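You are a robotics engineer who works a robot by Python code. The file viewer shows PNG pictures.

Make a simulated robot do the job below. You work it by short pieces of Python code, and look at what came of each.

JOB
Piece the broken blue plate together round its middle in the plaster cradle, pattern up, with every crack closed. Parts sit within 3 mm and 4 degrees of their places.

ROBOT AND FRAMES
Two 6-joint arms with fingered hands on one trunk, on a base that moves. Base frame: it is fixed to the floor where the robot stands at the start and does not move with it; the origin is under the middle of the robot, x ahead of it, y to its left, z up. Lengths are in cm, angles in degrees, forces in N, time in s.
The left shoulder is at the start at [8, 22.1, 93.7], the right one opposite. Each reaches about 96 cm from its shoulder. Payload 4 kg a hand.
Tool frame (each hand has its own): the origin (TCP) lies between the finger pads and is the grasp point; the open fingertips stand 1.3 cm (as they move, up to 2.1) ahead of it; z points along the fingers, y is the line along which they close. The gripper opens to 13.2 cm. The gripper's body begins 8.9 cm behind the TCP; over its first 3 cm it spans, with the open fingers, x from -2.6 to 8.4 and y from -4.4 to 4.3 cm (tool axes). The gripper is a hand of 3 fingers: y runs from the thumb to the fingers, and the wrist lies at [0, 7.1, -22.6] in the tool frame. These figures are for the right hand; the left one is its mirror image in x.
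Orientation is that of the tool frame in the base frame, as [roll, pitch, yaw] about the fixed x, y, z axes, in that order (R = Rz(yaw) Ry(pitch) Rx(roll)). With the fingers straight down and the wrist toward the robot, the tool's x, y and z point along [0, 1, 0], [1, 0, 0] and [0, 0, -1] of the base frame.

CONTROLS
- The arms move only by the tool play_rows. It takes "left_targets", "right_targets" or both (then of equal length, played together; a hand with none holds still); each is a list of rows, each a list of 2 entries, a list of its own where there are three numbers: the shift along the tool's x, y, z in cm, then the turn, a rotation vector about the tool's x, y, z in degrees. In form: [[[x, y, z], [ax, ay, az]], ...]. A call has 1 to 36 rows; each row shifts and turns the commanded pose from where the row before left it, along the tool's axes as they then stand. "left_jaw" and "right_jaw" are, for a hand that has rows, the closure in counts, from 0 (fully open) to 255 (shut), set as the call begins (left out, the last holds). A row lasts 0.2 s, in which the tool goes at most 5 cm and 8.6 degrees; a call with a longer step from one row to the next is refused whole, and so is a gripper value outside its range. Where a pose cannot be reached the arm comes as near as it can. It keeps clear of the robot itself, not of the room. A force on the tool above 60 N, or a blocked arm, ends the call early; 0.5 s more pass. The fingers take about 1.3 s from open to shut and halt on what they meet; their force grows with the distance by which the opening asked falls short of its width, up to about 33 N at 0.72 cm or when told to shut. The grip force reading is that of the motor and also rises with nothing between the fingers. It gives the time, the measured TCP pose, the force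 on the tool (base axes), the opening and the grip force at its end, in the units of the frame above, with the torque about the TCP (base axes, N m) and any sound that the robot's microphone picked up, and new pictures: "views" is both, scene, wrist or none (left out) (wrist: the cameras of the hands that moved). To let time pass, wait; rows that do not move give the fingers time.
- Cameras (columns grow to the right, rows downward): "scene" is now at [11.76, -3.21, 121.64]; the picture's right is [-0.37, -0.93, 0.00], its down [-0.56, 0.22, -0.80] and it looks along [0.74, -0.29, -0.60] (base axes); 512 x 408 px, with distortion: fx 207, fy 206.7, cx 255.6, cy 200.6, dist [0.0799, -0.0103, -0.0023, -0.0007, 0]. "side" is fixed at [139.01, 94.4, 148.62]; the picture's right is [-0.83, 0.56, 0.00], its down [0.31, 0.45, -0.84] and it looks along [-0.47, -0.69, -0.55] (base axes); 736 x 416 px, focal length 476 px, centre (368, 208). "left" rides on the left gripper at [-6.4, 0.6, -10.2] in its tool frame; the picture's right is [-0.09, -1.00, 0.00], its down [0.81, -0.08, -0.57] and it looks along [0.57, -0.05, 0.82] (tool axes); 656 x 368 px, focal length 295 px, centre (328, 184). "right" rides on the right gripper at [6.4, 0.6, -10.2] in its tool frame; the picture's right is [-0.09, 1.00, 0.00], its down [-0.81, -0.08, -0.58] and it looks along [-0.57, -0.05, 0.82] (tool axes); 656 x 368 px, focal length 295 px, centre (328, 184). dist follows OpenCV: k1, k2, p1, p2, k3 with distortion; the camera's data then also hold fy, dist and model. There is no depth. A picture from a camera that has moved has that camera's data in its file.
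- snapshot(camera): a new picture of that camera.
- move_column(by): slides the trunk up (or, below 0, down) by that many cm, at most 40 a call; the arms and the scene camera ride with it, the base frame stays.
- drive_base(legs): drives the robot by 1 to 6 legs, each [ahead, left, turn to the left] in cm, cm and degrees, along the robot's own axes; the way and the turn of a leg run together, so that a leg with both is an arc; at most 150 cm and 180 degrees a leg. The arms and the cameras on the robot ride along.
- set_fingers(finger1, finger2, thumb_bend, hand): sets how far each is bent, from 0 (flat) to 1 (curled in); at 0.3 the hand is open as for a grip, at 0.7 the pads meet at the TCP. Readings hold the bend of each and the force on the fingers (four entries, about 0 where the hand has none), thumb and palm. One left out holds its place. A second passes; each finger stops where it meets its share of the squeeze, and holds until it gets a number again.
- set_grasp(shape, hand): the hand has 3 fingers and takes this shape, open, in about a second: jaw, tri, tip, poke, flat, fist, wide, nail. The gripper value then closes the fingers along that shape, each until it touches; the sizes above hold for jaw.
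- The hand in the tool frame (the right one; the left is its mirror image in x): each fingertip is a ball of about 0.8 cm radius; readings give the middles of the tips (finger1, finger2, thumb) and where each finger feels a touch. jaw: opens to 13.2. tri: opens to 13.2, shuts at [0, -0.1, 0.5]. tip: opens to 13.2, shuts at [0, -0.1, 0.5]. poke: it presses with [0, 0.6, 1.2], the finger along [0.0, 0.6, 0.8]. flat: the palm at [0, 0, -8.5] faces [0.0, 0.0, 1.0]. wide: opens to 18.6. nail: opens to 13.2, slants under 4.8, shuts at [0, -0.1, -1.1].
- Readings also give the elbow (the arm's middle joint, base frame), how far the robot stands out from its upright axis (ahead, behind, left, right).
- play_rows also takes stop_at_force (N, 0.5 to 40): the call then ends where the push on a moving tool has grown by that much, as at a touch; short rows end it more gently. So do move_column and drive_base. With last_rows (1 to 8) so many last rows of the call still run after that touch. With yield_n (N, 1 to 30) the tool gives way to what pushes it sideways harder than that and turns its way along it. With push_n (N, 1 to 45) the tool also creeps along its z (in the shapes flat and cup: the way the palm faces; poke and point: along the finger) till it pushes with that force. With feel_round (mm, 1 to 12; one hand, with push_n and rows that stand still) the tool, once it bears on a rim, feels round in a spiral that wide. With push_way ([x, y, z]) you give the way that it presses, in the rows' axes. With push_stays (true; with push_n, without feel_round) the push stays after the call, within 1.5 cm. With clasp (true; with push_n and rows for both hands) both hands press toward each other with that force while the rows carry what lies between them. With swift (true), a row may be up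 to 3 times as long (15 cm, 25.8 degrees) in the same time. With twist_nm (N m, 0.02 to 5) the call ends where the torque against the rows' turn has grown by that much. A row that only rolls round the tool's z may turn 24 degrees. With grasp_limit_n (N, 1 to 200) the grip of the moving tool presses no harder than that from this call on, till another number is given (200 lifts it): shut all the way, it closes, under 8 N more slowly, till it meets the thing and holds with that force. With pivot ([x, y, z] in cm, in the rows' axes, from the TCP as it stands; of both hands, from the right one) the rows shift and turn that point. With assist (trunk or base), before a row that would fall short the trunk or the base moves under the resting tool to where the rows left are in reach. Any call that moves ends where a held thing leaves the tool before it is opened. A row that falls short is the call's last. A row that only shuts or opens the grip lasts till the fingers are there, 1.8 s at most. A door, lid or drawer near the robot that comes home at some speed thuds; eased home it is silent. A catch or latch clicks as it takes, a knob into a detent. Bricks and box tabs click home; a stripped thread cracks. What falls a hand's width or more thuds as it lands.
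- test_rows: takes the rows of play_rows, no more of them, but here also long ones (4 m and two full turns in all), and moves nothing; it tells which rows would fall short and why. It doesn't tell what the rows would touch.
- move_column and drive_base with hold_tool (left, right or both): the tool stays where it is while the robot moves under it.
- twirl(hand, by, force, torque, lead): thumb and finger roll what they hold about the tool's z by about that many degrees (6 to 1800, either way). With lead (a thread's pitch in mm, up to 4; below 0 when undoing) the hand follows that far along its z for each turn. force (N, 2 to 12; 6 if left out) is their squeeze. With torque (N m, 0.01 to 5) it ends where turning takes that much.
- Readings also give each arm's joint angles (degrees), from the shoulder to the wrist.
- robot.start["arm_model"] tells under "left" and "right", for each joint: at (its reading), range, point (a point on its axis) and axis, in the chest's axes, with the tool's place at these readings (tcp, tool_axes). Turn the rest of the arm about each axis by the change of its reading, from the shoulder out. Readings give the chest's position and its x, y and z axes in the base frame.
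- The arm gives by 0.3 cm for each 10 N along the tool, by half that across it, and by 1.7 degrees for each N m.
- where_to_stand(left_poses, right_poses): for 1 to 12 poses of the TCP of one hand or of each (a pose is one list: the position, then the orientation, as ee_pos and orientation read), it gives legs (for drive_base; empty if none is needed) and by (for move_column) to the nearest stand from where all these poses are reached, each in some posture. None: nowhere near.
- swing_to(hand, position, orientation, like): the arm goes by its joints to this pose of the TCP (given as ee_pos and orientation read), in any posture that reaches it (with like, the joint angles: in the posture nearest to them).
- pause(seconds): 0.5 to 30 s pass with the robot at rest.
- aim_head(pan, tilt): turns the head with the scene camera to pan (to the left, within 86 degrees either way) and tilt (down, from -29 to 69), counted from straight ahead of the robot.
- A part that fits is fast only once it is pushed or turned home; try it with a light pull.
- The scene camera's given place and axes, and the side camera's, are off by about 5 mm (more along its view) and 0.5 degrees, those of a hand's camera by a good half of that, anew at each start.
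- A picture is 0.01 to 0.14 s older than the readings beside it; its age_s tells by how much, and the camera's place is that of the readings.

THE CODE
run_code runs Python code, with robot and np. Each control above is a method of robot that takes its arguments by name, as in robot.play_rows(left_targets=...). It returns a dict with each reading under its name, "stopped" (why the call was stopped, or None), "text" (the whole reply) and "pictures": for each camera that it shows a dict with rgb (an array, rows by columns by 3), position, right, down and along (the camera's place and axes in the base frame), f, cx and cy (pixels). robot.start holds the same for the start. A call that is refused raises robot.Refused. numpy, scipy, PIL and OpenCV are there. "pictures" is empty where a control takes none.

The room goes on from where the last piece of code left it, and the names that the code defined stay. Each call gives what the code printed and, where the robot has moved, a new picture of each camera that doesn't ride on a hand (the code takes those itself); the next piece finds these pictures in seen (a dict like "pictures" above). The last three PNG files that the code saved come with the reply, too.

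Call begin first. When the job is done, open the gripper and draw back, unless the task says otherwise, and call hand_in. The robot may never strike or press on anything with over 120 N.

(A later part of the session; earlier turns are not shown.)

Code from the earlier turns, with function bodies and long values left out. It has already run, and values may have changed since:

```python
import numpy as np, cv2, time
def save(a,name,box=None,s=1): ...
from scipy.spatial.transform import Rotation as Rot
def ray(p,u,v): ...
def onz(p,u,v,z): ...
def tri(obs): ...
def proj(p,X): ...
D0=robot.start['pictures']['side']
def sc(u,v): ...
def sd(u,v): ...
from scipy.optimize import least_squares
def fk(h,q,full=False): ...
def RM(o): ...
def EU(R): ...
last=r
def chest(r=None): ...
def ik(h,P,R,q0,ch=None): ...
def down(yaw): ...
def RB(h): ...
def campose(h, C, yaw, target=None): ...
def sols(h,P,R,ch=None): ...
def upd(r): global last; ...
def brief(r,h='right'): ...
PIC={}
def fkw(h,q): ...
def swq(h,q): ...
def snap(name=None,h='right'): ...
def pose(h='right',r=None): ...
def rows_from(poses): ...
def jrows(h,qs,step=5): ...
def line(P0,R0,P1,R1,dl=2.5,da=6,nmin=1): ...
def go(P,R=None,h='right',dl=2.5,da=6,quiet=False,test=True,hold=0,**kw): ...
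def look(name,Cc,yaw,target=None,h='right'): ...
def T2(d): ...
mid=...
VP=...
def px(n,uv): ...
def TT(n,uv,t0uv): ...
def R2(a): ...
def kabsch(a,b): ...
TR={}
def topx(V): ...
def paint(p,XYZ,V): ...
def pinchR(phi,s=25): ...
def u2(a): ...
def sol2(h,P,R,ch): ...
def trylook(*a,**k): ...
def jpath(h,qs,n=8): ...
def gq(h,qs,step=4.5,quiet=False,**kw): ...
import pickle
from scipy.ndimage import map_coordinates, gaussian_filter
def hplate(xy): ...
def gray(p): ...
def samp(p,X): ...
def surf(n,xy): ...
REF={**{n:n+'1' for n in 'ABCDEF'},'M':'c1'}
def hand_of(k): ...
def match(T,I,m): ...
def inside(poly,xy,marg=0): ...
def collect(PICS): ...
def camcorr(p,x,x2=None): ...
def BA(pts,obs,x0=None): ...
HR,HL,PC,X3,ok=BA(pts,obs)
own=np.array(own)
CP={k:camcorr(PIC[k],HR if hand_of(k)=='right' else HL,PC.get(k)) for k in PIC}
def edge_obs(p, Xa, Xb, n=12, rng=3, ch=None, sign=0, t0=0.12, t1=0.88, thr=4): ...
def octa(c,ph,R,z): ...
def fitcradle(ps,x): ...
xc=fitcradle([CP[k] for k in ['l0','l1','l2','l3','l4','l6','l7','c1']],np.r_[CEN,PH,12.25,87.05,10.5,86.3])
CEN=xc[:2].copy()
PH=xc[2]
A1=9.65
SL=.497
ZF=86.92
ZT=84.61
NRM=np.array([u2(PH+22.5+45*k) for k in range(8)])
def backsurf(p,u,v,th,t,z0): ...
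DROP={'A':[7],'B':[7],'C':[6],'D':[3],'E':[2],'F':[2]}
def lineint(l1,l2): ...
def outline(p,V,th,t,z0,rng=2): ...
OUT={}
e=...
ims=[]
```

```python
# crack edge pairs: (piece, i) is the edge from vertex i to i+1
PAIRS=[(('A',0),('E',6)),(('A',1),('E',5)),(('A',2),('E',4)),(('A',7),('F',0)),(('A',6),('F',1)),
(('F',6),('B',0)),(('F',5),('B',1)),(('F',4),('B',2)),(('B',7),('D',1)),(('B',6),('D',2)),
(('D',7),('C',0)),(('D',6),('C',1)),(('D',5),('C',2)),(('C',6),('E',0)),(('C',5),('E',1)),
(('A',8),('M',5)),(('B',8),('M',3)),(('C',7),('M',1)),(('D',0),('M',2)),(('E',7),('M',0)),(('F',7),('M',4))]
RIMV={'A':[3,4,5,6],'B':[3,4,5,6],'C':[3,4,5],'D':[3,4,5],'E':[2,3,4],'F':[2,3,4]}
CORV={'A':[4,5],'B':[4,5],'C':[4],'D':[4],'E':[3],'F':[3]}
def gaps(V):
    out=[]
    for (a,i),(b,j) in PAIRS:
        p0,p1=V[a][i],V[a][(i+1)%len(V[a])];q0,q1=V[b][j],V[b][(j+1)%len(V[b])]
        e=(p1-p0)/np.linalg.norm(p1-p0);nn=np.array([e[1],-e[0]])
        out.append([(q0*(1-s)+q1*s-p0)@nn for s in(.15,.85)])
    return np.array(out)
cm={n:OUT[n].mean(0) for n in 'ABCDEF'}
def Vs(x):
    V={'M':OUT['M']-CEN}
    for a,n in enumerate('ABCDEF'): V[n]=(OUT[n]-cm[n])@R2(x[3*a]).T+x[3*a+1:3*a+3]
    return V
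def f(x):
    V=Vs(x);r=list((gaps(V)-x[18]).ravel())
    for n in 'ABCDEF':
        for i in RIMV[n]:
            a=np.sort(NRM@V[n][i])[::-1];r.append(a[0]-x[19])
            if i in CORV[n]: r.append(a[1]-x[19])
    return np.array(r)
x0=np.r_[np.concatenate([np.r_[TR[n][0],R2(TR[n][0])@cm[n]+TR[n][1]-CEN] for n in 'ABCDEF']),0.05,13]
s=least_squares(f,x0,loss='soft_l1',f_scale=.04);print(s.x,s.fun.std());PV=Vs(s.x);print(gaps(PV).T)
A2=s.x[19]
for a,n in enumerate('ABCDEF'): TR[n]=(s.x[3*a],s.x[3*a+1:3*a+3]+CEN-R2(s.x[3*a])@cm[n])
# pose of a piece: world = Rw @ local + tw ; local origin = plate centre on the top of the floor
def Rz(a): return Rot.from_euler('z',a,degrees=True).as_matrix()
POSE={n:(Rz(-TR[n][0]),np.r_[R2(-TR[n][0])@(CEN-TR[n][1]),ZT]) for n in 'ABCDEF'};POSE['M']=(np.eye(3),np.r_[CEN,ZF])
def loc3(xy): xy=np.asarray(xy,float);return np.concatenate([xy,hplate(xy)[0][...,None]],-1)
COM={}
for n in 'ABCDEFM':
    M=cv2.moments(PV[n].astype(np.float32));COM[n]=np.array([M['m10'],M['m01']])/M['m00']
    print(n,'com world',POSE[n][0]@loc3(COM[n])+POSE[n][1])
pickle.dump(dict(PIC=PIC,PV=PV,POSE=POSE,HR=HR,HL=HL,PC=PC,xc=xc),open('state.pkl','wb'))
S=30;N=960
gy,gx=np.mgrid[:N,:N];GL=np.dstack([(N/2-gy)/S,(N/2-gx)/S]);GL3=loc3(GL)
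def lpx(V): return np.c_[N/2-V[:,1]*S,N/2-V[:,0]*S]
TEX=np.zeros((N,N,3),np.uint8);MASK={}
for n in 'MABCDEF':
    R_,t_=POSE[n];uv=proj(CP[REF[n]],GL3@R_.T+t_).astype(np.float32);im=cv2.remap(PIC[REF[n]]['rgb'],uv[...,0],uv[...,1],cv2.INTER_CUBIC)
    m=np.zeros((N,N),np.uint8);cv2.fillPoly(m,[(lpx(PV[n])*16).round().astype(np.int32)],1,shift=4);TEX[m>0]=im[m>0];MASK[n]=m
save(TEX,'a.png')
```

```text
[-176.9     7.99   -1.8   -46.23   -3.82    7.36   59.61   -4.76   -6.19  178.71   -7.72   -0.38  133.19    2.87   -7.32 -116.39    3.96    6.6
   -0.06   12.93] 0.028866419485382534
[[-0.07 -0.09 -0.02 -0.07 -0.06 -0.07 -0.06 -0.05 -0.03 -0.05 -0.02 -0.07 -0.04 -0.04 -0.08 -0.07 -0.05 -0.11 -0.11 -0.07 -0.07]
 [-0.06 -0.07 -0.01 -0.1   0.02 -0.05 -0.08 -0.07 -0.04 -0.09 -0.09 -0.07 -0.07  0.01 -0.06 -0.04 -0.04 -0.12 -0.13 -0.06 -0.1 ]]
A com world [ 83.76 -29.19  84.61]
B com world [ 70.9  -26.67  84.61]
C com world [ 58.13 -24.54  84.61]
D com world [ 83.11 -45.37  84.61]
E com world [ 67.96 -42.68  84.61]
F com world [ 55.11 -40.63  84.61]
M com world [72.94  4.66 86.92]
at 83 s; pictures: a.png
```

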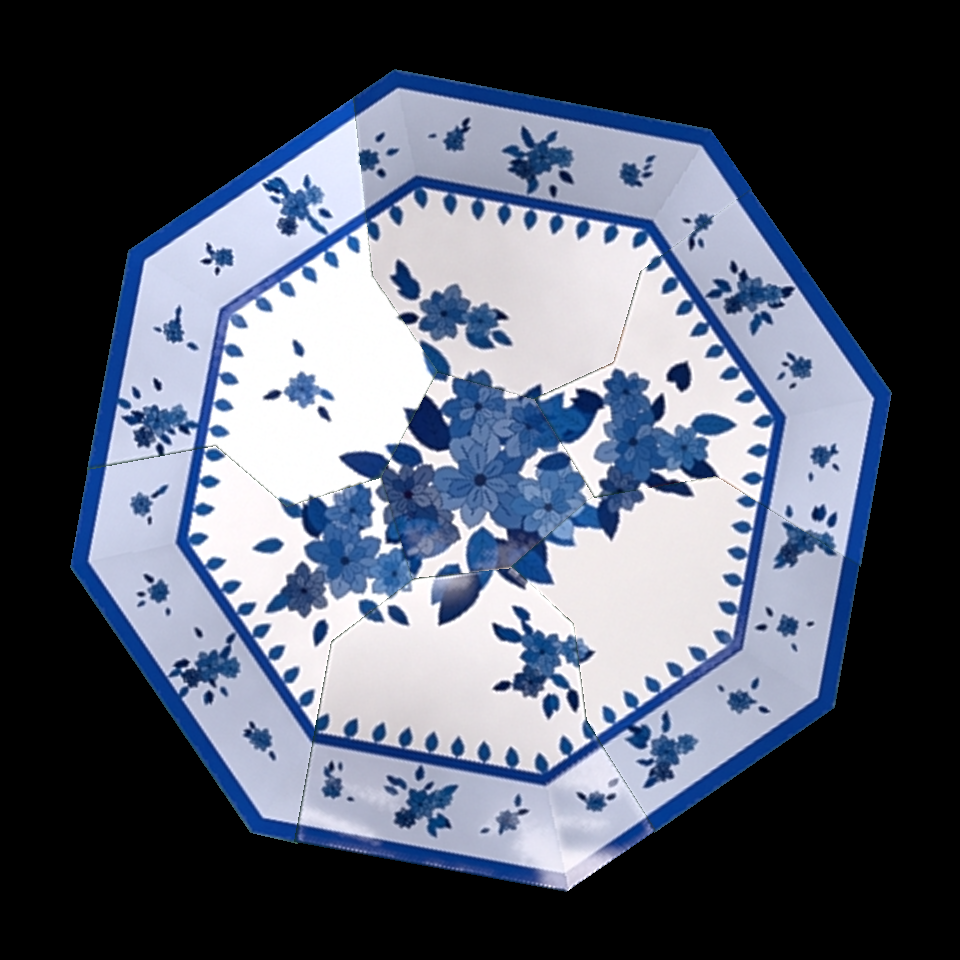

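```python
FA={k:PH+22.5+45*k for k in range(8)}
SA=np.degrees(np.arctan(SL))
go(pose('left')[0]+[0,3,7],h='left',quiet=True)
Pr=np.array([68,-24,100.]);Rr=pinchR(185,SA)
q,e=ik('right',Pr,Rr,[0,20,0,90,0,-80,0]);print(q,e)
jpath('right',[last['right_joint angles'],q],4)
gq('right',[q])
for j in (150,190,205,220):
    upd(robot.play_rows(right_targets=[[[0,0,0],[0,0,0]]]*3,right_jaw=j));print(j,last['right_grip_width'],last['right_fingertips'],last['right_bend'])
save(snap(),'a.png',s=2)
for yaw in range(-180,180,30):
    P,R=campose('left',np.array([60,2,106.]),yaw,(63,-24,102));print(yaw,P,sol2('left',P,R,chest()))
```

```text
[  4.42  13.22   0.   109.53   3.74 -99.47  -8.06] 2.3536933327201603e-14
  tcp [ 66. -30. 101.] elb [ 16. -25. 100.] wr [ 47. -33. 113.]
  tcp [ 68. -30. 101.] elb [ 17. -24. 100.] wr [ 48. -31. 114.]
  tcp [ 69. -28. 102.] elb [ 18. -24. 100.] wr [ 49. -30. 115.]
  tcp [ 69. -26. 101.] elb [ 19. -24. 101.] wr [ 50. -28. 116.]
  tcp [ 68. -24. 100.] elb [ 20. -23. 101.] wr [ 51. -25. 116.]
t 88.4 stopped None | pos [68.24, -23.97, 100.42] [116.7, 0.1, 95.3] F [0.1, -0.2, 0.8] w 13.18 gf 0.2 q [4.4, 13.3, 0.0, 109.6, 3.7, -99.7, -8.2]
150 5.34 [[1.22, 3.54, 0.57], [-1.26, 3.52, 0.62], [0.0, -3.6, 0.43]] [0.54, 0.54, 0.54]
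190 3.31 [[1.16, 2.46, 0.48], [-1.24, 2.38, 0.56], [-0.01, -2.66, 0.38]] [0.6, 0.6, 0.6]
205 2.53 [[1.19, 2.01, 0.51], [-1.19, 2.06, 0.49], [-0.05, -2.23, 0.44]] [0.62, 0.62, 0.62]
220 1.88 [[1.26, 1.63, 0.48], [-1.27, 1.7, 0.56], [0.06, -1.81, 0.39]] [0.65, 0.65, 0.64]
-180 [ 61.91  -9.91 103.95] [[-22, 4, 104, 84, -18, 116]]
-150 [ 61.78  -9.9  103.76] []
-120 [ 61.62  -9.9  103.65] [[-21, 14, 107, 16, -49, -152]]
-90 [ 61.46  -9.91 103.6 ] [[-20, 20, 103, 16, -64, -140]]
-60 [ 61.29  -9.93 103.6 ] [[-18, 26, 97, 18, -77, -130]]
-30 [ 61.11  -9.96 103.66] [[-16, 32, 87, 23, -88, -121]]
0 [ 60.94 -10.   103.8 ] [[-14, 39, 73, 31, -98, -111]]
30 [ 60.83 -10.05 104.06] [[-12, 47, 51, 42, -106, -99]]
60 [ 60.9  -10.1  104.43] []
90 [ 61.29 -10.1  104.71] []
120 [ 61.76 -10.02 104.58] [[-14, 17, 65, 130, -86, 14], [-14, 17, 65, -50, 86, -166]]
150 [ 61.95  -9.95 104.24] [[-19, 5, 91, 132, -43, 48], [-19, 5, 91, -48, 43, -132]]
at 94 s; pictures: scene, side, a.png
```

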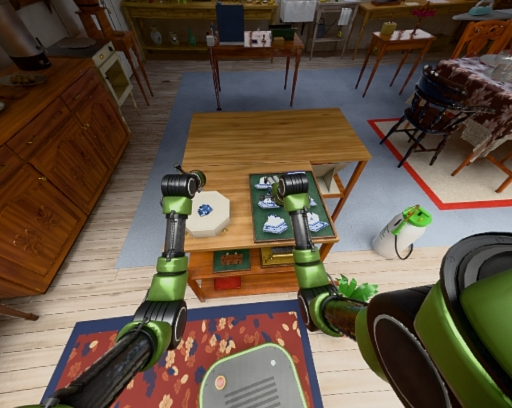

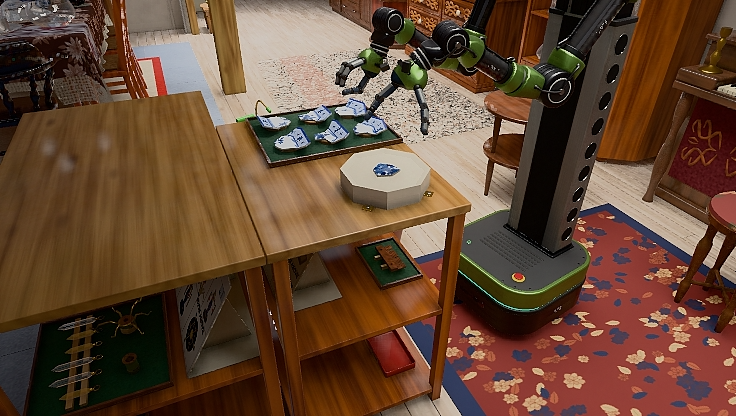

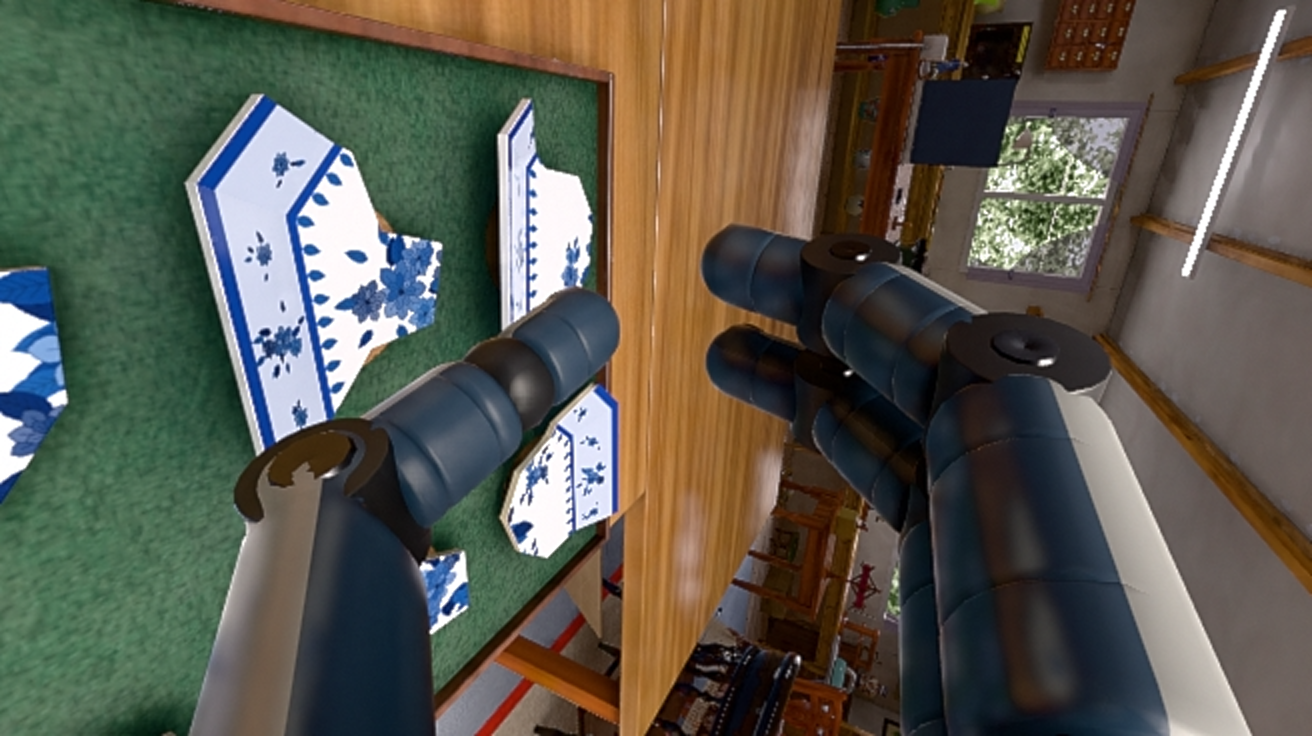

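```python
def csnap(name=None,h='right'):
    p=snap(name,h);q=camcorr(p,HR if h=='right' else HL)
    if name: CP[name]=q
    return q
p=csnap('h0');P,R=pose()
def intool(p,u,v,x):
    o,d=ray(p,u/2-.25,v/2-.25);o=R.T@(o-P);d=R.T@d;return o+d*(x-o[0])/d[0]
for nm,u,v,x in [('thumb tip',583,324,0),('tip edge',620,325,0),('j1',510,380,0),('j1 outer',470,345,0),('j2 face',328,455,.9),('j2 outer',238,490,.9),('j2 outer2',262,450,.9),('prox outer',195,735,0),('f1 tip',742,266,1.2),('f2 tip',741,360,-1.2),('f1 j1',850,250,1.9),('f1 j2',1025,345,2.1)]:
    print(nm,intool(p,u,v,x))
print('tips proj',proj(p,np.array(last['right_fingertips'])@R.T+P)*2+.5)
# tray
def T3(d): return tri([(CP[k],u/2-.25,v/2-.25) for k,(u,v) in d.items()])
print('tray rim far-left',T3(dict(t0=(231,128),t5=(601,96),h0=(613,72))))
print('tray floor far-left',T3(dict(t0=(247,137),t5=(603,111),h0=(598,84))))
print('tray near-left',onz(CP['t0'],500/2,718/2,83.6),'near-right',onz(CP['t0'],1000/2,494/2,83.6))
print('table corner',T3(dict(c0=(498,682),c2=(688,679),c3=(610,603))))
```

```text
thumb tip [ 0.   -1.77  0.97]
tip edge [ 0.   -0.95  0.81]
j1 [ 0.   -2.99 -0.94]
j1 outer [ 0.   -4.14  0.44]
j2 face [ 0.9  -4.91 -3.77]
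j2 outer [ 0.9  -5.92 -4.38]
j2 outer2 [ 0.9  -6.03 -3.57]
prox outer [ 0.   -5.19 -7.17]
f1 tip [1.2  1.66 0.74]
f2 tip [-1.2   1.65  0.89]
f1 j1 [ 1.9   3.43 -0.39]
f1 j2 [ 2.1   4.64 -3.91]
tips proj [[741.88 269.09]
 [744.98 370.9 ]
 [577.76 335.94]]
tray rim far-left (array([ 95.19, -21.43,  83.57]), [0.13, 0.13, 0.18])
tray floor far-left (array([ 94.6 , -21.88,  82.73]), [0.15, 0.15, 0.06])
tray near-left [ 53.23 -13.67  83.6 ] near-right [ 46.25 -49.02  83.6 ]
table corner (array([59.59, 24.21, 81.94]), [0.15, 0.06, 0.11])
at 94 s; pictures: none, as the robot has not moved
```

```python
ims=[]
for shp in ['tri','tip','nail','jaw']:
    upd(robot.set_grasp(shape=shp,hand='right'))
    upd(robot.play_rows(right_targets=[[[0,0,0],[0,0,0]]]*3,right_jaw=228));print(shp,last['right_grip_width'],last['right_fingertips'],last['right_bend'])
    ims.append(snap()['rgb'])
save(np.vstack([np.hstack(ims[:2]),np.hstack(ims[2:])]),'a.png')
r=upd(robot.aim_head(pan=0,tilt=69));SC1=r['pictures']['scene'];save(SC1,'b.png',s=2.5)
r=upd(robot.aim_head(pan=40,tilt=50));SC2=r['pictures']['scene'];save(SC2,'c.png',s=2.5)
```

```text
tri 1.45 [[1.17, 1.47, 0.45], [-1.15, 1.51, 0.5], [-0.06, -1.66, 0.47]] [0.66, 0.66, 0.66]
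tip 1.31 [[1.27, 1.47, 0.49], [-1.14, 1.55, 0.54], [0.05, -1.58, 0.39]] [0.66, 0.66, 0.66]
nail 1.34 [[1.22, 1.52, -1.1], [-1.18, 1.5, -1.1], [0.01, -1.65, -1.24]] [0.72, 0.72, 0.52]
jaw 1.46 [[1.18, 1.3, 0.35], [-1.16, 1.25, 0.38], [0.02, -1.45, 0.33]] [0.67, 0.67, 0.66]
at 111 s; pictures: scene, side, a.png, b.png, c.png
```

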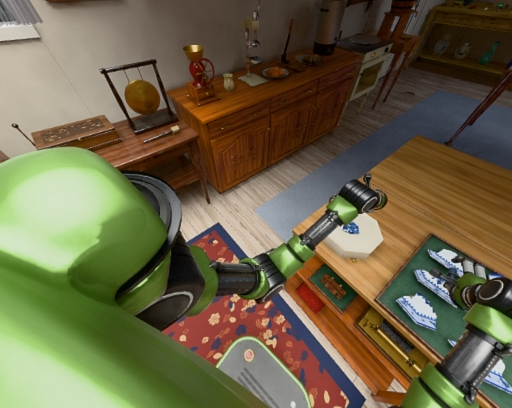

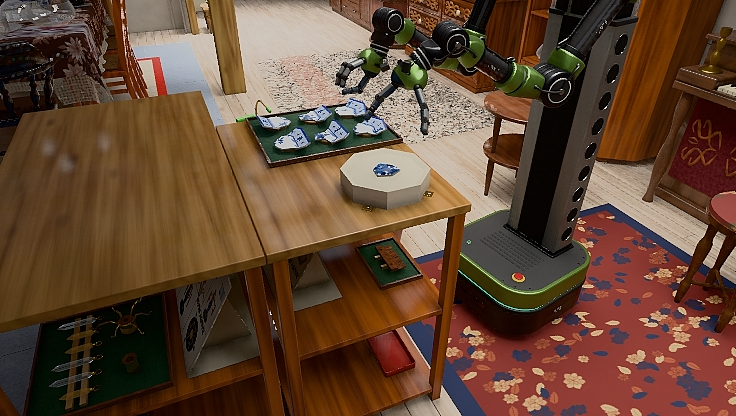

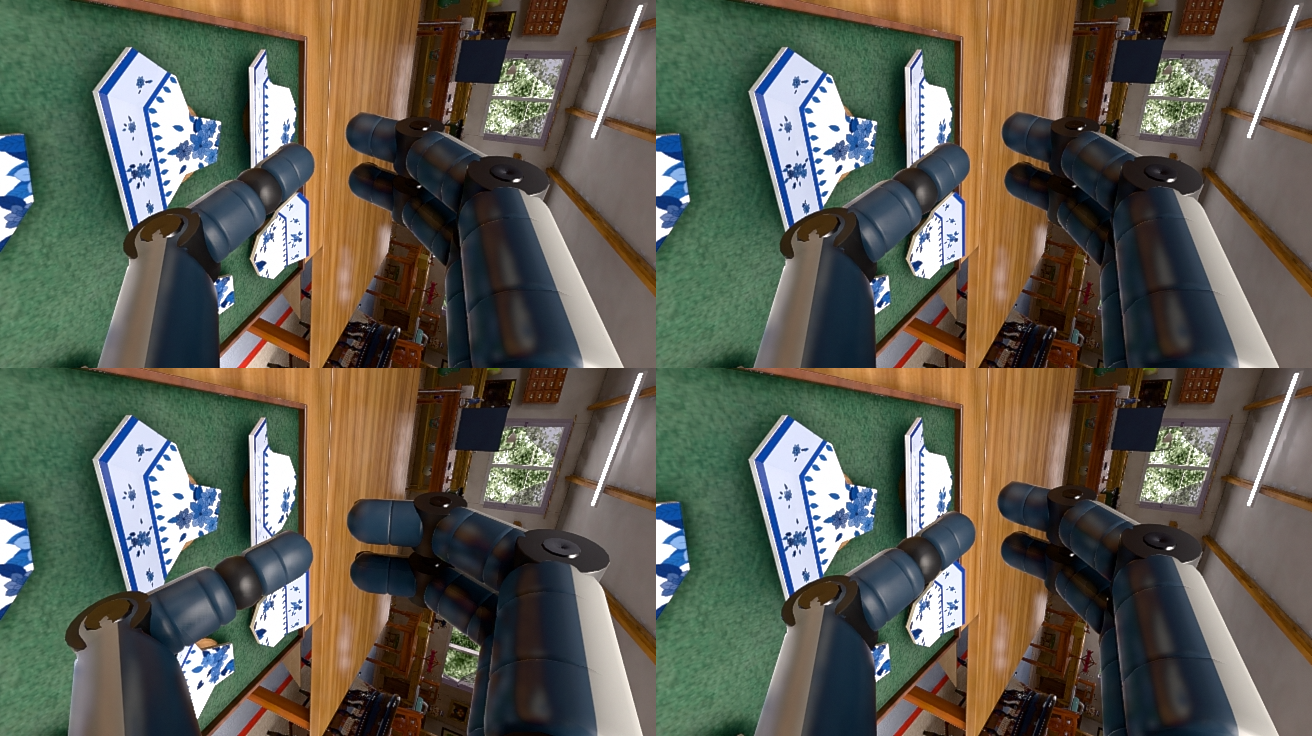

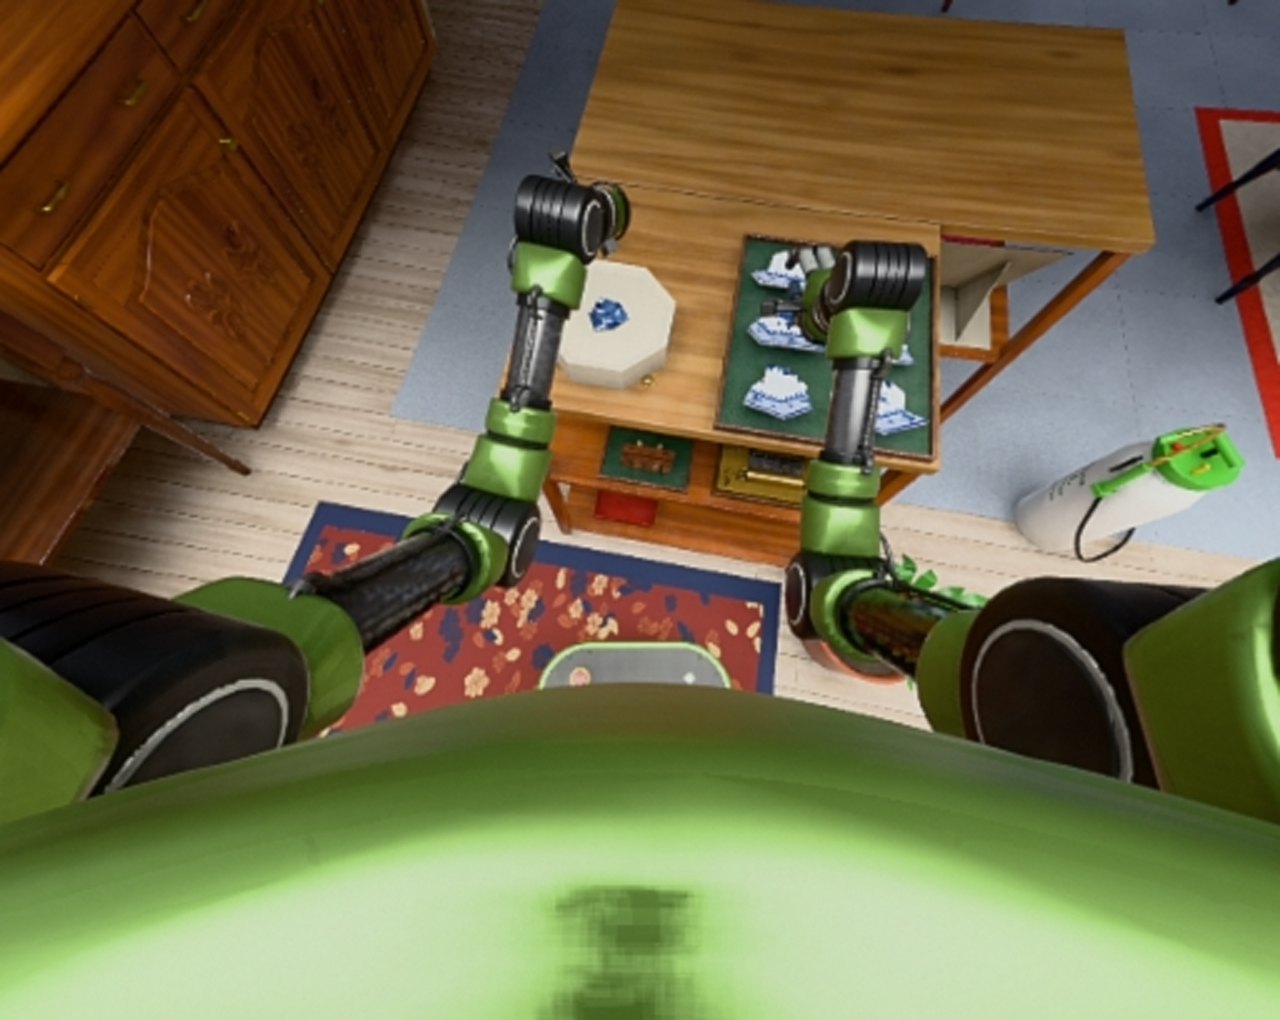

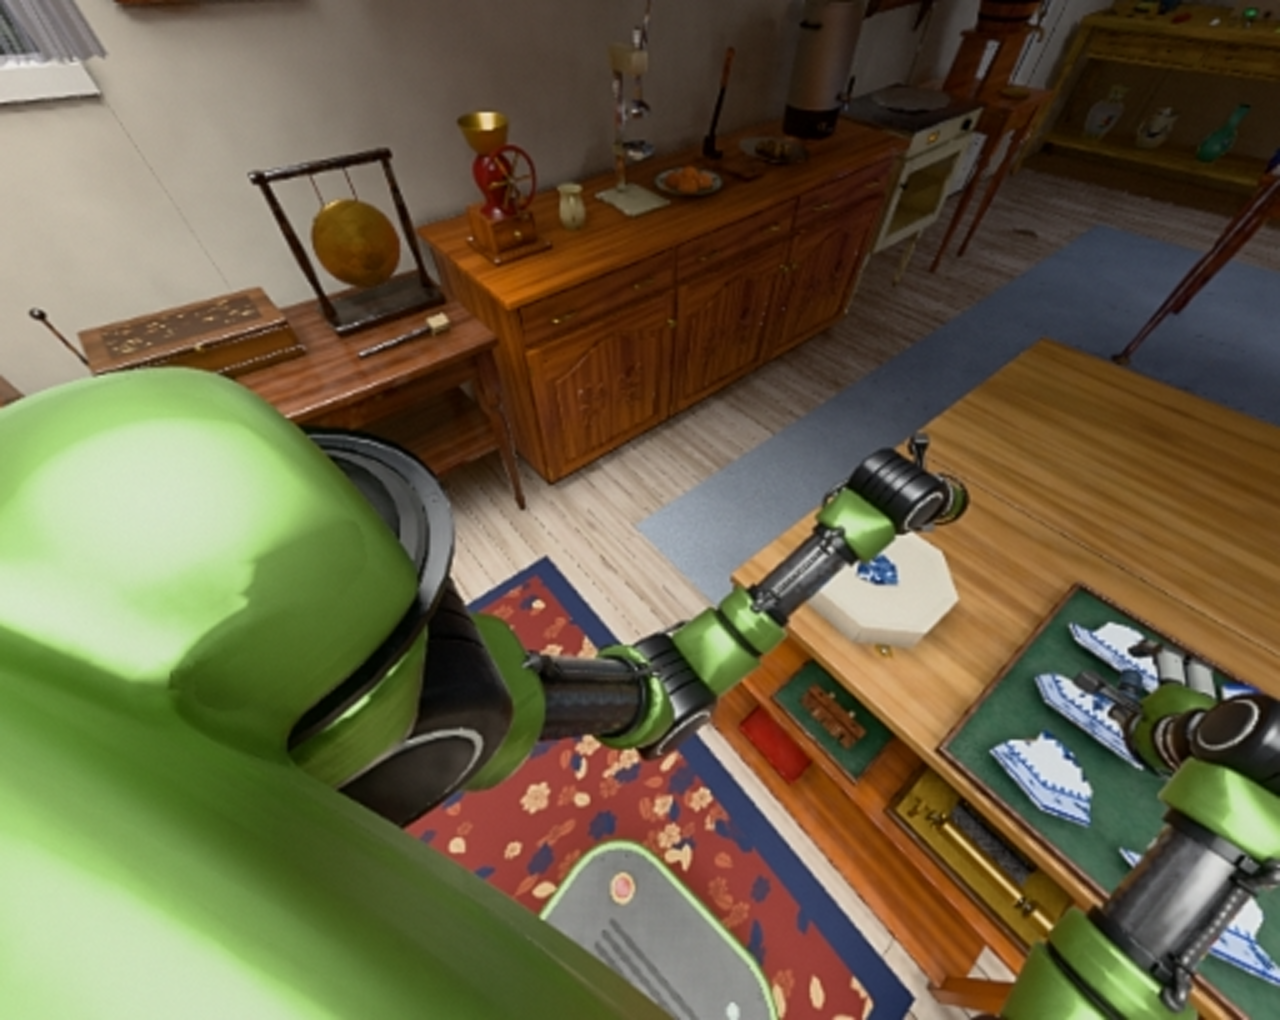

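```python
def fl(p,u,v,z=0): return onz(p,u/2.5-.3,v/2.5-.3,z)
TA=PH-22.5;print(TA)
def tc(X): return np.array([X[:2]@u2(TA),X[:2]@u2(TA+90)]).round(1)   # table axes: along, lateral
for nm,X in [('sideboard near',fl(SC2,550,484)),('sideboard far',fl(SC2,838,330)),('sideboard near b',fl(SC1,256,426)),('side table leg',fl(SC2,522,506)),('side table top',fl(SC2,497,338,72)),
 ('table leg L',fl(SC1,567,532)),('pot',fl(SC1,850,640,8)),('sprayer',fl(SC1,1050,515)),('table R corner',fl(SC1,938,466,82)),('table L corner',np.array([59.6,24.2,82])),('far table L',fl(SC2,1043,340,82)),('cradle',np.r_[CEN,87])]:
    print(nm,X.round(),tc(X))
es=tri([(CP['c0'],799/2,685/2),(CP['l0'],399/2,646/2),(SC2,622/2.5,888/2.5)]);print('estop',es)
zb=es[0][2]-3
for u,v in [(640,643),(545,675),(727,680)]: print(fl(SC1,u,v,zb))
for u,v in [(820,560),(740,620),(900,512),(960,520)]: print(onz(CP['c0'],u/2,v/2,12))
for u,v in [(458,268),(520,312),(585,280),(470,232)]: print(onz(D0,u,v,12))
```

```text
-10.567014679049807
sideboard near [ 96. 128.   0.] [ 71.4 143.6]
sideboard far [278.  88.   0.] [256.8 137.9]
sideboard near b [ 99. 129.   0.] [ 73.5 145.4]
side table leg [ 81. 128.   0.] [ 56.1 140.6]
side table top [ 89. 129.  72.] [ 64.  143.3]
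table leg L [61. 24.  0.] [55.5 34.3]
pot [ 26. -59.   8.] [ 36.7 -53.6]
sprayer [  66. -130.    0.] [  89.1 -115.4]
table R corner [ 46. -49.  82.] [ 53.9 -39.5]
table L corner [60. 24. 82.] [54.2 34.7]
far table L [169.   4.  82.] [165.5  34.8]
cradle [73.  5. 87.] [70.9 17.9]
estop (array([14.3 , 13.66, 25.38]), [0.09, 0.29, 0.36])
[23.59 -0.1  22.38]
[15.99 23.76 22.38]
[ 14.7  -21.88  22.38]
[23.45 -1.56 12.  ]
[22.82 17.09 12.  ]
[ 22.24 -18.94  12.  ]
[ 14.57 -27.29  12.  ]
[ 16.58 -15.4   12.  ]
[14.73 17.69 12.  ]
[-22.61  20.67  12.  ]
[ -6.7  -31.79  12.  ]
at 111 s; pictures: none, as the robot has not moved
```

```python
APM=11.95
def facet(phi): return int(np.round((phi-PH-22.5)/45))%8
def pinch_local(phi,lat,alpha,apm=APM,back=0,skew=0):
    k=facet(phi);ph=PH+22.5+45*k
    m=np.r_[apm*u2(ph)+lat*u2(ph+90),(apm-A1)*SL-.25]
    R=pinchR(ph,alpha)
    out=np.r_[u2(ph)*np.cos(np.radians(SA)),np.sin(np.radians(SA))]
    return m+back*out-R@np.array([0,-.06,.42]),R
def toworld(pose_,PR): return pose_[0]@PR[0]+pose_[1],pose_[0]@PR[1]
GOAL=(np.eye(3),np.r_[CEN,ZF])
for n in 'ABCDEF':
    for k in range(8):
        ph=PH+22.5+45*k;rv=PV[n][RIMV[n]];on=rv[np.abs(rv@u2(ph)-A2)<.15]
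        if len(on)==2: print(n,'facet',round((ph+180)%360-180),'tray dir',round((ph-TR[n][0])%360),'lat range',np.sort(on@u2(ph+90)),'com lat,rad',(COM[n]@u2(ph+90)).round(2),(COM[n]@u2(ph)).round(2))
GR={'A':(-11,.1),'B':(124,-1.1),'C':(-146,2.9),'D':(169,1.1),'E':(-101,3.4),'F':(79,-3.3)}
def standch(a,l,hd,z):
    xy=a*u2(TA)+l*u2(TA+90);return np.r_[xy+.7*u2(TA+hd),z],Rz(TA+hd)
for n in 'ABCDEF':
    pk=toworld(POSE[n],pinch_local(*GR[n],45));pl=toworld(GOAL,pinch_local(*GR[n],22))
    print(n,'pick',pk[0],'place',pl[0])
    for stn in [(0,0,10.5,137),(12,0,10.5,137),(20,10,10,137),(20,0,0,137)]:
        print('   ',stn,sol2('right',*pk,standch(*stn)),sol2('right',*pl,standch(*stn)))
```

```text
A facet 34 tray dir 211 lat range [-5.38 -3.74] com lat,rad -6.05 6.28
A facet -56 tray dir 121 lat range [2.9 5.3] com lat,rad 6.28 6.05
A facet -11 tray dir 166 lat range [-5.39  5.33] com lat,rad 0.16 8.71
B facet 79 tray dir 126 lat range [1.95 5.36] com lat,rad 5.63 7.23
B facet 124 tray dir 171 lat range [-5.33  5.34] com lat,rad -1.13 9.1
B facet 169 tray dir 216 lat range [-5.37 -3.79] com lat,rad -7.23 5.63
C facet -146 tray dir 155 lat range [-1.85  5.44] com lat,rad 3.05 8.19
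C facet -101 tray dir 200 lat range [-5.29 -0.42] com lat,rad -3.64 7.95
D facet 169 tray dir 351 lat range [-3.89  5.33] com lat,rad 1.1 8.58
D facet -146 tray dir 36 lat range [-5.39 -1.78] com lat,rad -5.29 6.85
E facet -101 tray dir 126 lat range [-0.48  5.38] com lat,rad 4.66 7.74
E facet -56 tray dir 171 lat range [-5.33  2.92] com lat,rad -2.18 8.77
F facet 34 tray dir 151 lat range [-3.67  5.35] com lat,rad 3.08 8.17
F facet 79 tray dir 196 lat range [-5.38  2.03] com lat,rad -3.6 7.95
A pick [ 80.38 -28.31  85.84] place [85.07  2.42 88.03]
    (0, 0, 10.5, 137) [[3, 40, 49, -1, -85, 10]] []
    (12, 0, 10.5, 137) [[2, 18, 85, -1, -99, 12]] []
    (20, 10, 10, 137) [[13, 6, 102, 0, -103, 0]] []
    (20, 0, 0, 137) [[-12, 13, 93, -1, -101, 15]] []
B pick [ 67.83 -26.2   85.84] place [66.89 15.36 88.03]
    (0, 0, 10.5, 137) [[3, 17, 87, -1, -100, 6]] []
    (12, 0, 10.5, 137) [[0, -1, 110, -1, -104, 9]] []
    (20, 10, 10, 137) [[17, -14, 122, 1, -104, -8]] [[-61, 25, 69, -26, -106, 111]]
    (20, 0, 0, 137) [[-15, -6, 116, -1, -105, 13]] []
C pick [ 54.56 -22.7   85.84] place [64.43 -4.78 88.03]
    (0, 0, 10.5, 137) [[-7, -1, 111, -3, -105, 31]] [[-10, 5, 96, 12, -76, -25]]
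    (12, 0, 10.5, 137) [[-15, -19, 127, -3, -104, 39]] [[-18, -11, 114, 8, -76, -17]]
    (20, 10, 10, 137) [[7, -37, 137, -2, -96, 17]] [[-3, -29, 127, 15, -74, -33]]
    (20, 0, 0, 137) [[-34, -23, 130, -4, -103, 48]] [[-36, -15, 117, 5, -75, -9]]
D pick [ 86.69 -45.96  85.84] place [60.64  5.75 88.03]
    (0, 0, 10.5, 137) [] [[-42, 13, 87, -22, -83, 52]]
    (12, 0, 10.5, 137) [] [[-56, 3, 99, -25, -90, 64]]
    (20, 10, 10, 137) [] [[-63, -15, 117, -27, -93, 70]]
    (20, 0, 0, 137) [] [[-73, 4, 98, -27, -93, 70]]
E pick [ 66.34 -38.33  85.84] place [74.03 -8.15 88.03]
    (0, 0, 10.5, 137) [[8, 22, 80, -4, -98, 45]] [[4, 46, 33, 29, -77, -89]]
    (12, 0, 10.5, 137) [[7, 4, 105, -4, -105, 45]] [[2, 19, 77, 28, -92, -79]]
    (20, 10, 10, 137) [[24, -7, 116, -3, -105, 29]] [[13, 6, 95, 29, -102, -87]]
    (20, 0, 0, 137) [[-7, -2, 111, -4, -106, 49]] [[-12, 13, 86, 27, -93, -75]]
F pick [ 51.1  -42.08  85.84] place [78.45 16.08 88.03]
    (0, 0, 10.5, 137) [[35, 3, 105, 4, -106, -50]] []
    (12, 0, 10.5, 137) [[46, -13, 122, 4, -107, -60]] []
    (20, 10, 10, 137) [[69, -10, 119, 5, -109, -84]] []
    (20, 0, 0, 137) [[37, -20, 127, 4, -105, -62]] []
at 111 s; pictures: none, as the robot has not moved
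```

```python
TG=cv2.resize(TEX[...,:2].astype(np.float32).mean(-1),(640,640),interpolation=cv2.INTER_AREA);ST=.05
gy,gx=np.mgrid[:640,:640];G2=np.dstack([(N/2-((gy+.5)*1.5-.5))/S,(N/2-((gx+.5)*1.5-.5))/S]);G23=loc3(G2)
MK={n:cv2.erode(cv2.resize(MASK[n],(640,640),interpolation=cv2.INTER_NEAREST),np.ones((5,5))) for n in MASK}
FT={n:cv2.goodFeaturesToTrack(gaussian_filter(TG,1.2),45,.01,10,mask=cv2.erode(MK[n],np.ones((7,7))),blockSize=9)[:,0].astype(int) for n in MK}
def blurm(n,sg):
    m=MK[n].astype(np.float32);return gaussian_filter(TG*m,sg)/(gaussian_filter(m,sg)+1e-6)
def pmatch(n,p,ps,s=10,h=13,thr=.85):
    R_,t_=ps;d=R_@loc3(COM[n])+t_-p['position'];dist=np.linalg.norm(d)
    if d@p['along']<.3*dist: return [],[]
    T=blurm(n,max(.6,dist/295/ST*.5));I=samp(p,G23@R_.T+t_);L=[];U=[]
    for j,i in FT[n]:
        if min(i,j)<h+s or max(i,j)>639-h-s: continue
        uv=proj(p,R_@G23[i,j]+t_)
        if not(6<uv[0]<650 and 6<uv[1]<362): continue
        o,sc_=match(T[i-h:i+h+1,j-h:j+h+1],I[i-h-s:i+h+s+1,j-h-s:j+h+s+1],MK[n][i-h:i+h+1,j-h:j+h+1].astype(np.float32))
        if sc_>thr: L.append(G23[i,j]);U.append(proj(p,R_@loc3(G2[i,j]-o*ST)+t_))
    return np.array(L),np.array(U)
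def perturb(n,ps,x):
    c_=ps[0]@loc3(COM[n])+ps[1];dR=Rot.from_rotvec(np.radians(x[3:])).as_matrix()
    return dR@ps[0],dR@(ps[1]-c_)+c_+x[:3]
def track(n,pics,ps0,sig=(1,1,1,10,10,10),s0=20,verbose=True):
    x=np.zeros(6);sig=np.array(sig,float)
    for s_ in (s0,8,5):
        ps=perturb(n,ps0,x);ms=[(p,*pmatch(n,p,ps,s_,h=18 if s_>12 else 13,thr=.8 if s_>6 else .85)) for p in pics];ms=[m for m in ms if len(m[1])]
        if not ms: print(n,'no match');return ps0
        def f(x):
            R_,t_=perturb(n,ps0,x);return np.concatenate([((proj(p,L@R_.T+t_)-U)/.25).ravel() for p,L,U in ms]+[x/sig])
        for fs in (8,1): so=least_squares(f,x,loss='cauchy',f_scale=fs);x=so.x
    if verbose: print(' track',n,'pts',[len(m[1]) for m in ms],'med px',round(np.median(np.abs(so.fun[:-6]))*.25,2),'dx',x)
    return perturb(n,ps0,x)
def overlay(p,items,s=2,box=None):
    im=cv2.resize(p['rgb'],None,fx=s,fy=s,interpolation=cv2.INTER_CUBIC)
    for n,ps,col in items:
        V=PV[n];Q=np.concatenate([np.linspace(V[i],V[(i+1)%len(V)],12) for i in range(len(V))])
        uv=(proj(p,loc3(Q)@ps[0].T+ps[1])+.5)*s-.5
        cv2.polylines(im,[(uv*16).round().astype(np.int32)],True,col,1,cv2.LINE_AA,4)
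    return im if box is None else im[box[1]*s:box[3]*s,box[0]*s:box[2]*s]
def err(n,ps,ref=None):
    ref=ref or GOAL;c_=loc3(COM[n])
    return ref[0].T@(ps[0]@c_+ps[1]-ref[0]@c_-ref[1]),np.degrees(Rot.from_matrix(ref[0].T@ps[0]).as_rotvec())
for n in 'BCF': track(n,[CP['t1'],CP['t6']],POSE[n])
track('M',[CP['l7']],POSE['M'])
ZERO=[[0,0,0],[0,0,0]]
def jaw(j,n=3,h='right',**kw):
    upd(robot.play_rows(**{h+'_targets':[ZERO]*n,h+'_jaw':j},**kw));print('jaw',j,last[h+'_grip_width'],last[h+'_grip_force'],last[h+'_fingertips'],last[h+'_finger forces'],last[h+'_contact_force'],last['stopped'])
jaw(226)
n='C';P,R=toworld(POSE[n],pinch_local(*GR[n],45,back=3))
go(P+[0,0,7],R)
go(P+[0,0,1.5],R,dl=1.5,hold=2)
p=csnap('g0');track(n,[p],POSE[n],sig=(.3,.3,.3,.5,.5,1))
save(overlay(p,[(k,POSE[k],(255,0,0)) for k in 'CBE']),'a.png')
```

```text
track B pts [45, 45] med px 0.07 dx [-0.   -0.    0.03  0.11  0.68 -0.02]
 track C pts [33, 38] med px 0.08 dx [-0.   -0.    0.05  0.14  0.61  0.01]
 track F pts [20, 9] med px 0.05 dx [ 0.    0.   -0.01  0.55 -0.43  0.06]
 track M pts [43] med px 0.06 dx [ 0.   -0.   -0.01  0.82  0.43  0.05]
jaw 226 1.54 0.1 [[1.22, 1.51, 0.5], [-1.16, 1.42, 0.56], [-0.04, -1.68, 0.4]] [0.0, 0.0, 0.0, 0.0, 0.0, 0.0] [-0.3, 0.9, 0.5] None
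Traceback (most recent call last):
  File "code37", line 49, in <module>
    go(P+[0,0,7],R)
    ~~^^^^^^^^^^^^^
  File "code13", line 12, in go
    if 'every row is in reach' not in tt: raise RuntimeError(tt)
                                          ^^^^^^^^^^^^^^^^^^^^^^
RuntimeError: right hand would fall short: row 6, 7 (row 6: joint 5 at its end (1 is at the shoulder); short by 1.1 cm and 2.0 degrees; the last pose is in reach with the trunk moved by 5.0 cm; with assist the robot looks for a place from which the rows are in reach)
right fingertips at the last pose, as now bent (base frame): [[53.9, -21.0, 94.7], [52.9, -23.1, 94.7], [51.3, -21.1, 92.5]]
at 112 s; pictures: scene, side
```

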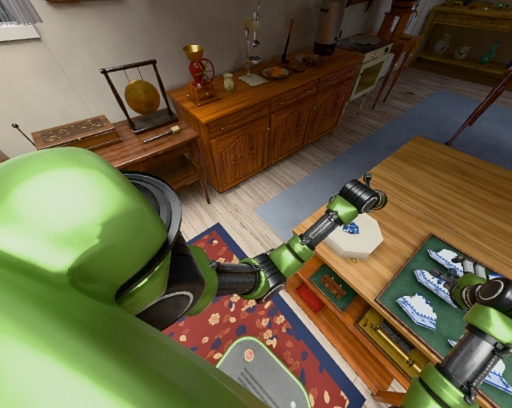

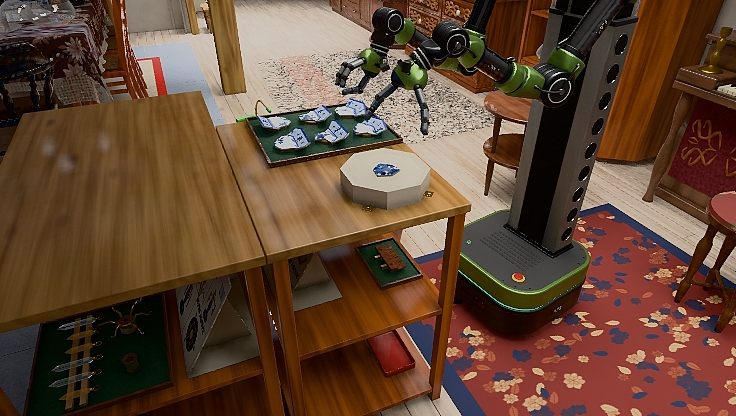

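```python
P1,R1=toworld(POSE[n],pinch_local(*GR[n],34,back=3))
go(P1+[0,0,7],R1)
go(P+[0,0,1.0],R,dl=1.5,hold=2)
p=csnap('g0');track(n,[p],POSE[n],sig=(.3,.3,.3,.5,.5,1))
save(overlay(p,[(k,POSE[k],(255,0,0)) for k in 'CBE']),'a.png')
for Cc in [(56,0,104),(60,-2,102)]:
  for yaw in (-180,-165,165,150):
    Pq,Rq=campose('left',np.array(Cc,float),yaw,(55,-22,86));print(Cc,yaw,Pq,sol2('left',Pq,Rq,chest()),(Rq@np.array([[0,8.2,1],[0,-8.2,1]]).T).T+Pq)
```

```text
t 114.4 stopped None | pos [52.07, -21.5, 93.96] [124.2, 0.1, 64.6] F [0.7, 0.2, -0.3] w 1.54 gf 0.0 q [-12.8, -6.4, 0.0, 125.4, -10.2, -106.2, 34.2]
t 115.7 stopped None | pos [52.14, -21.49, 88.32] [134.8, 0.0, 65.0] F [0.0, -0.2, 0.2] w 1.54 gf 0.0 q [-8.8, -3.6, 0.0, 116.7, -3.1, -108.6, 32.8]
 track C pts [19] med px 0.13 dx [ 0.1   0.04 -0.1  -0.03  0.45 -0.03]
(56, 0, 104) -180 [56.12 -9.38 96.14] [[-24, 1, 109, 53, -38, 121]] [[ 54.04  -4.57  89.75]
 [ 59.2  -15.2  101.13]]
(56, 0, 104) -165 [56.07 -9.3  96.05] [[-27, 3, 110, 31, -40, 149]] [[ 52.21  -4.88  90.23]
 [ 60.81 -14.58 100.28]]
(56, 0, 104) 165 [56.14 -9.46 96.25] [[-21, 0, 105, 75, -44, 92], [-21, 0, 105, -105, 44, -88]] [[ 56.1   -4.55  89.61]
 [ 57.26 -15.57 101.7 ]]
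(56, 0, 104) 150 [56.12 -9.56 96.37] [[-17, 1, 99, 90, -56, 69], [-17, 1, 99, -90, 56, -111]] [[ 58.29  -4.89  89.91]
 [ 55.04 -15.62 101.88]]
(60, -2, 102) -180 [ 58.19 -11.33  94.3 ] [[-22, 8, 99, 56, -46, 124]] [[ 55.59  -6.36  88.24]
 [ 61.48 -17.4   98.84]]
(60, -2, 102) -165 [ 58.14 -11.26  94.22] [[-25, 10, 101, 39, -47, 147]] [[ 53.92  -6.5   88.94]
 [ 62.92 -16.95  97.82]]
(60, -2, 102) 165 [ 58.22 -11.42  94.4 ] [[-20, 8, 96, 74, -50, 100], [-20, 8, 96, -106, 50, -80]] [[ 57.48  -6.49  87.81]
 [ 59.74 -17.62  99.65]]
(60, -2, 102) 150 [ 58.21 -11.51  94.51] [[-17, 8, 90, 89, -59, 78], [-17, 8, 90, -91, 59, -102]] [[ 59.53  -6.95  87.75]
 [ 57.71 -17.52 100.16]]
at 116 s; pictures: scene, side, a.png
```

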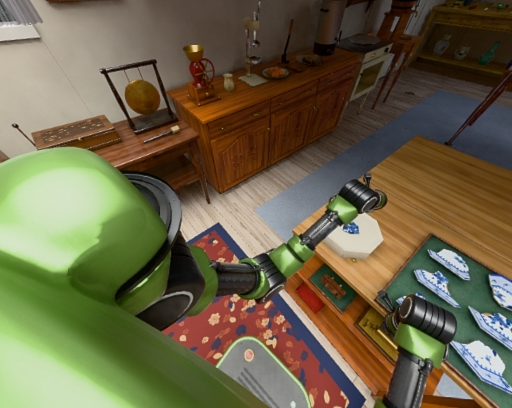

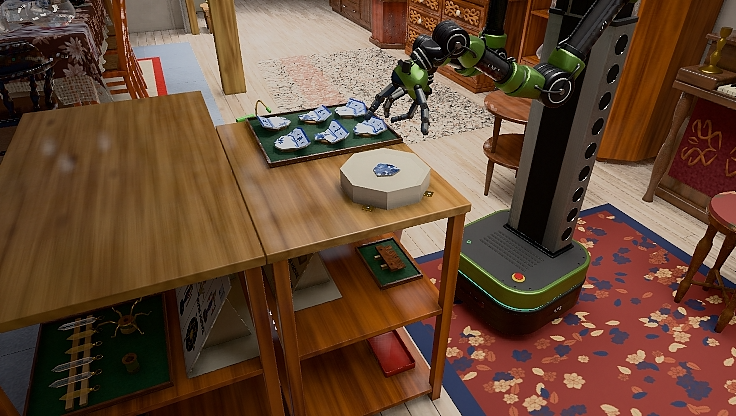

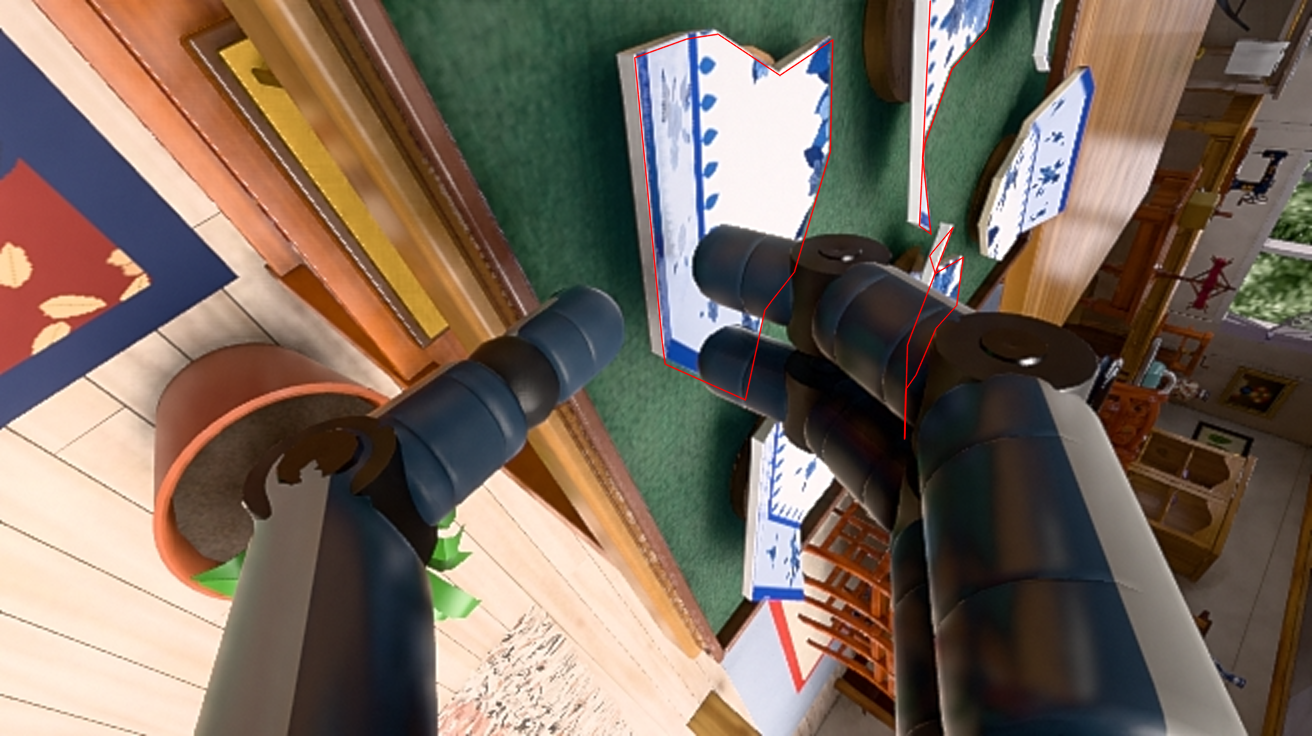

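```python
def tips_local(ps,h='right'):
    P,R=pose(h);T=np.array(last[h+'_fingertips'])@R.T+P;L=(T-ps[1])@ps[0];hh_,k,ap=hplate(L[:,:2])
    return ap.round(2),((L[:,2]-hh_+.25)*np.cos(np.radians(SA))).round(2)
go(P,R,dl=.6,hold=2)
print(tips_local(POSE[n]))
P2,R2_=toworld(POSE[n],pinch_local(*GR[n],45,back=1.2))
go(P2,R2_,dl=.4,hold=2,stop_at_force=3);print(tips_local(POSE[n]),last['right_finger forces'])
p=csnap('g1');save(overlay(p,[(k,POSE[k],(255,0,0)) for k in 'C'],3,(130,0,560,300)),'a.png')
```

```text
t 116.6 stopped None | pos [52.19, -21.54, 87.07] [134.9, 0.1, 65.0] F [0.1, -0.8, -0.2] w 1.54 gf 0.0 q [-8.7, -4.2, 0.0, 115.1, -3.1, -106.7, 32.8]
(array([13.43, 13.44, 15.75]), array([ 1.39,  1.29, -1.6 ]))
t 118.1 stopped None | pos [53.56, -22.28, 86.24] [135.4, -0.1, 64.5] F [0.5, 0.2, -0.1] w 1.54 gf 0.1 q [-7.2, -2.2, 0.0, 112.0, -2.6, -105.7, 32.0]
(array([11.86, 11.89, 14.2 ]), array([ 1.33,  1.22, -1.65])) [0.0, 0.0, 0.1, 0.1, 0.0, 0.0]
at 118 s; pictures: scene, side, a.png
```

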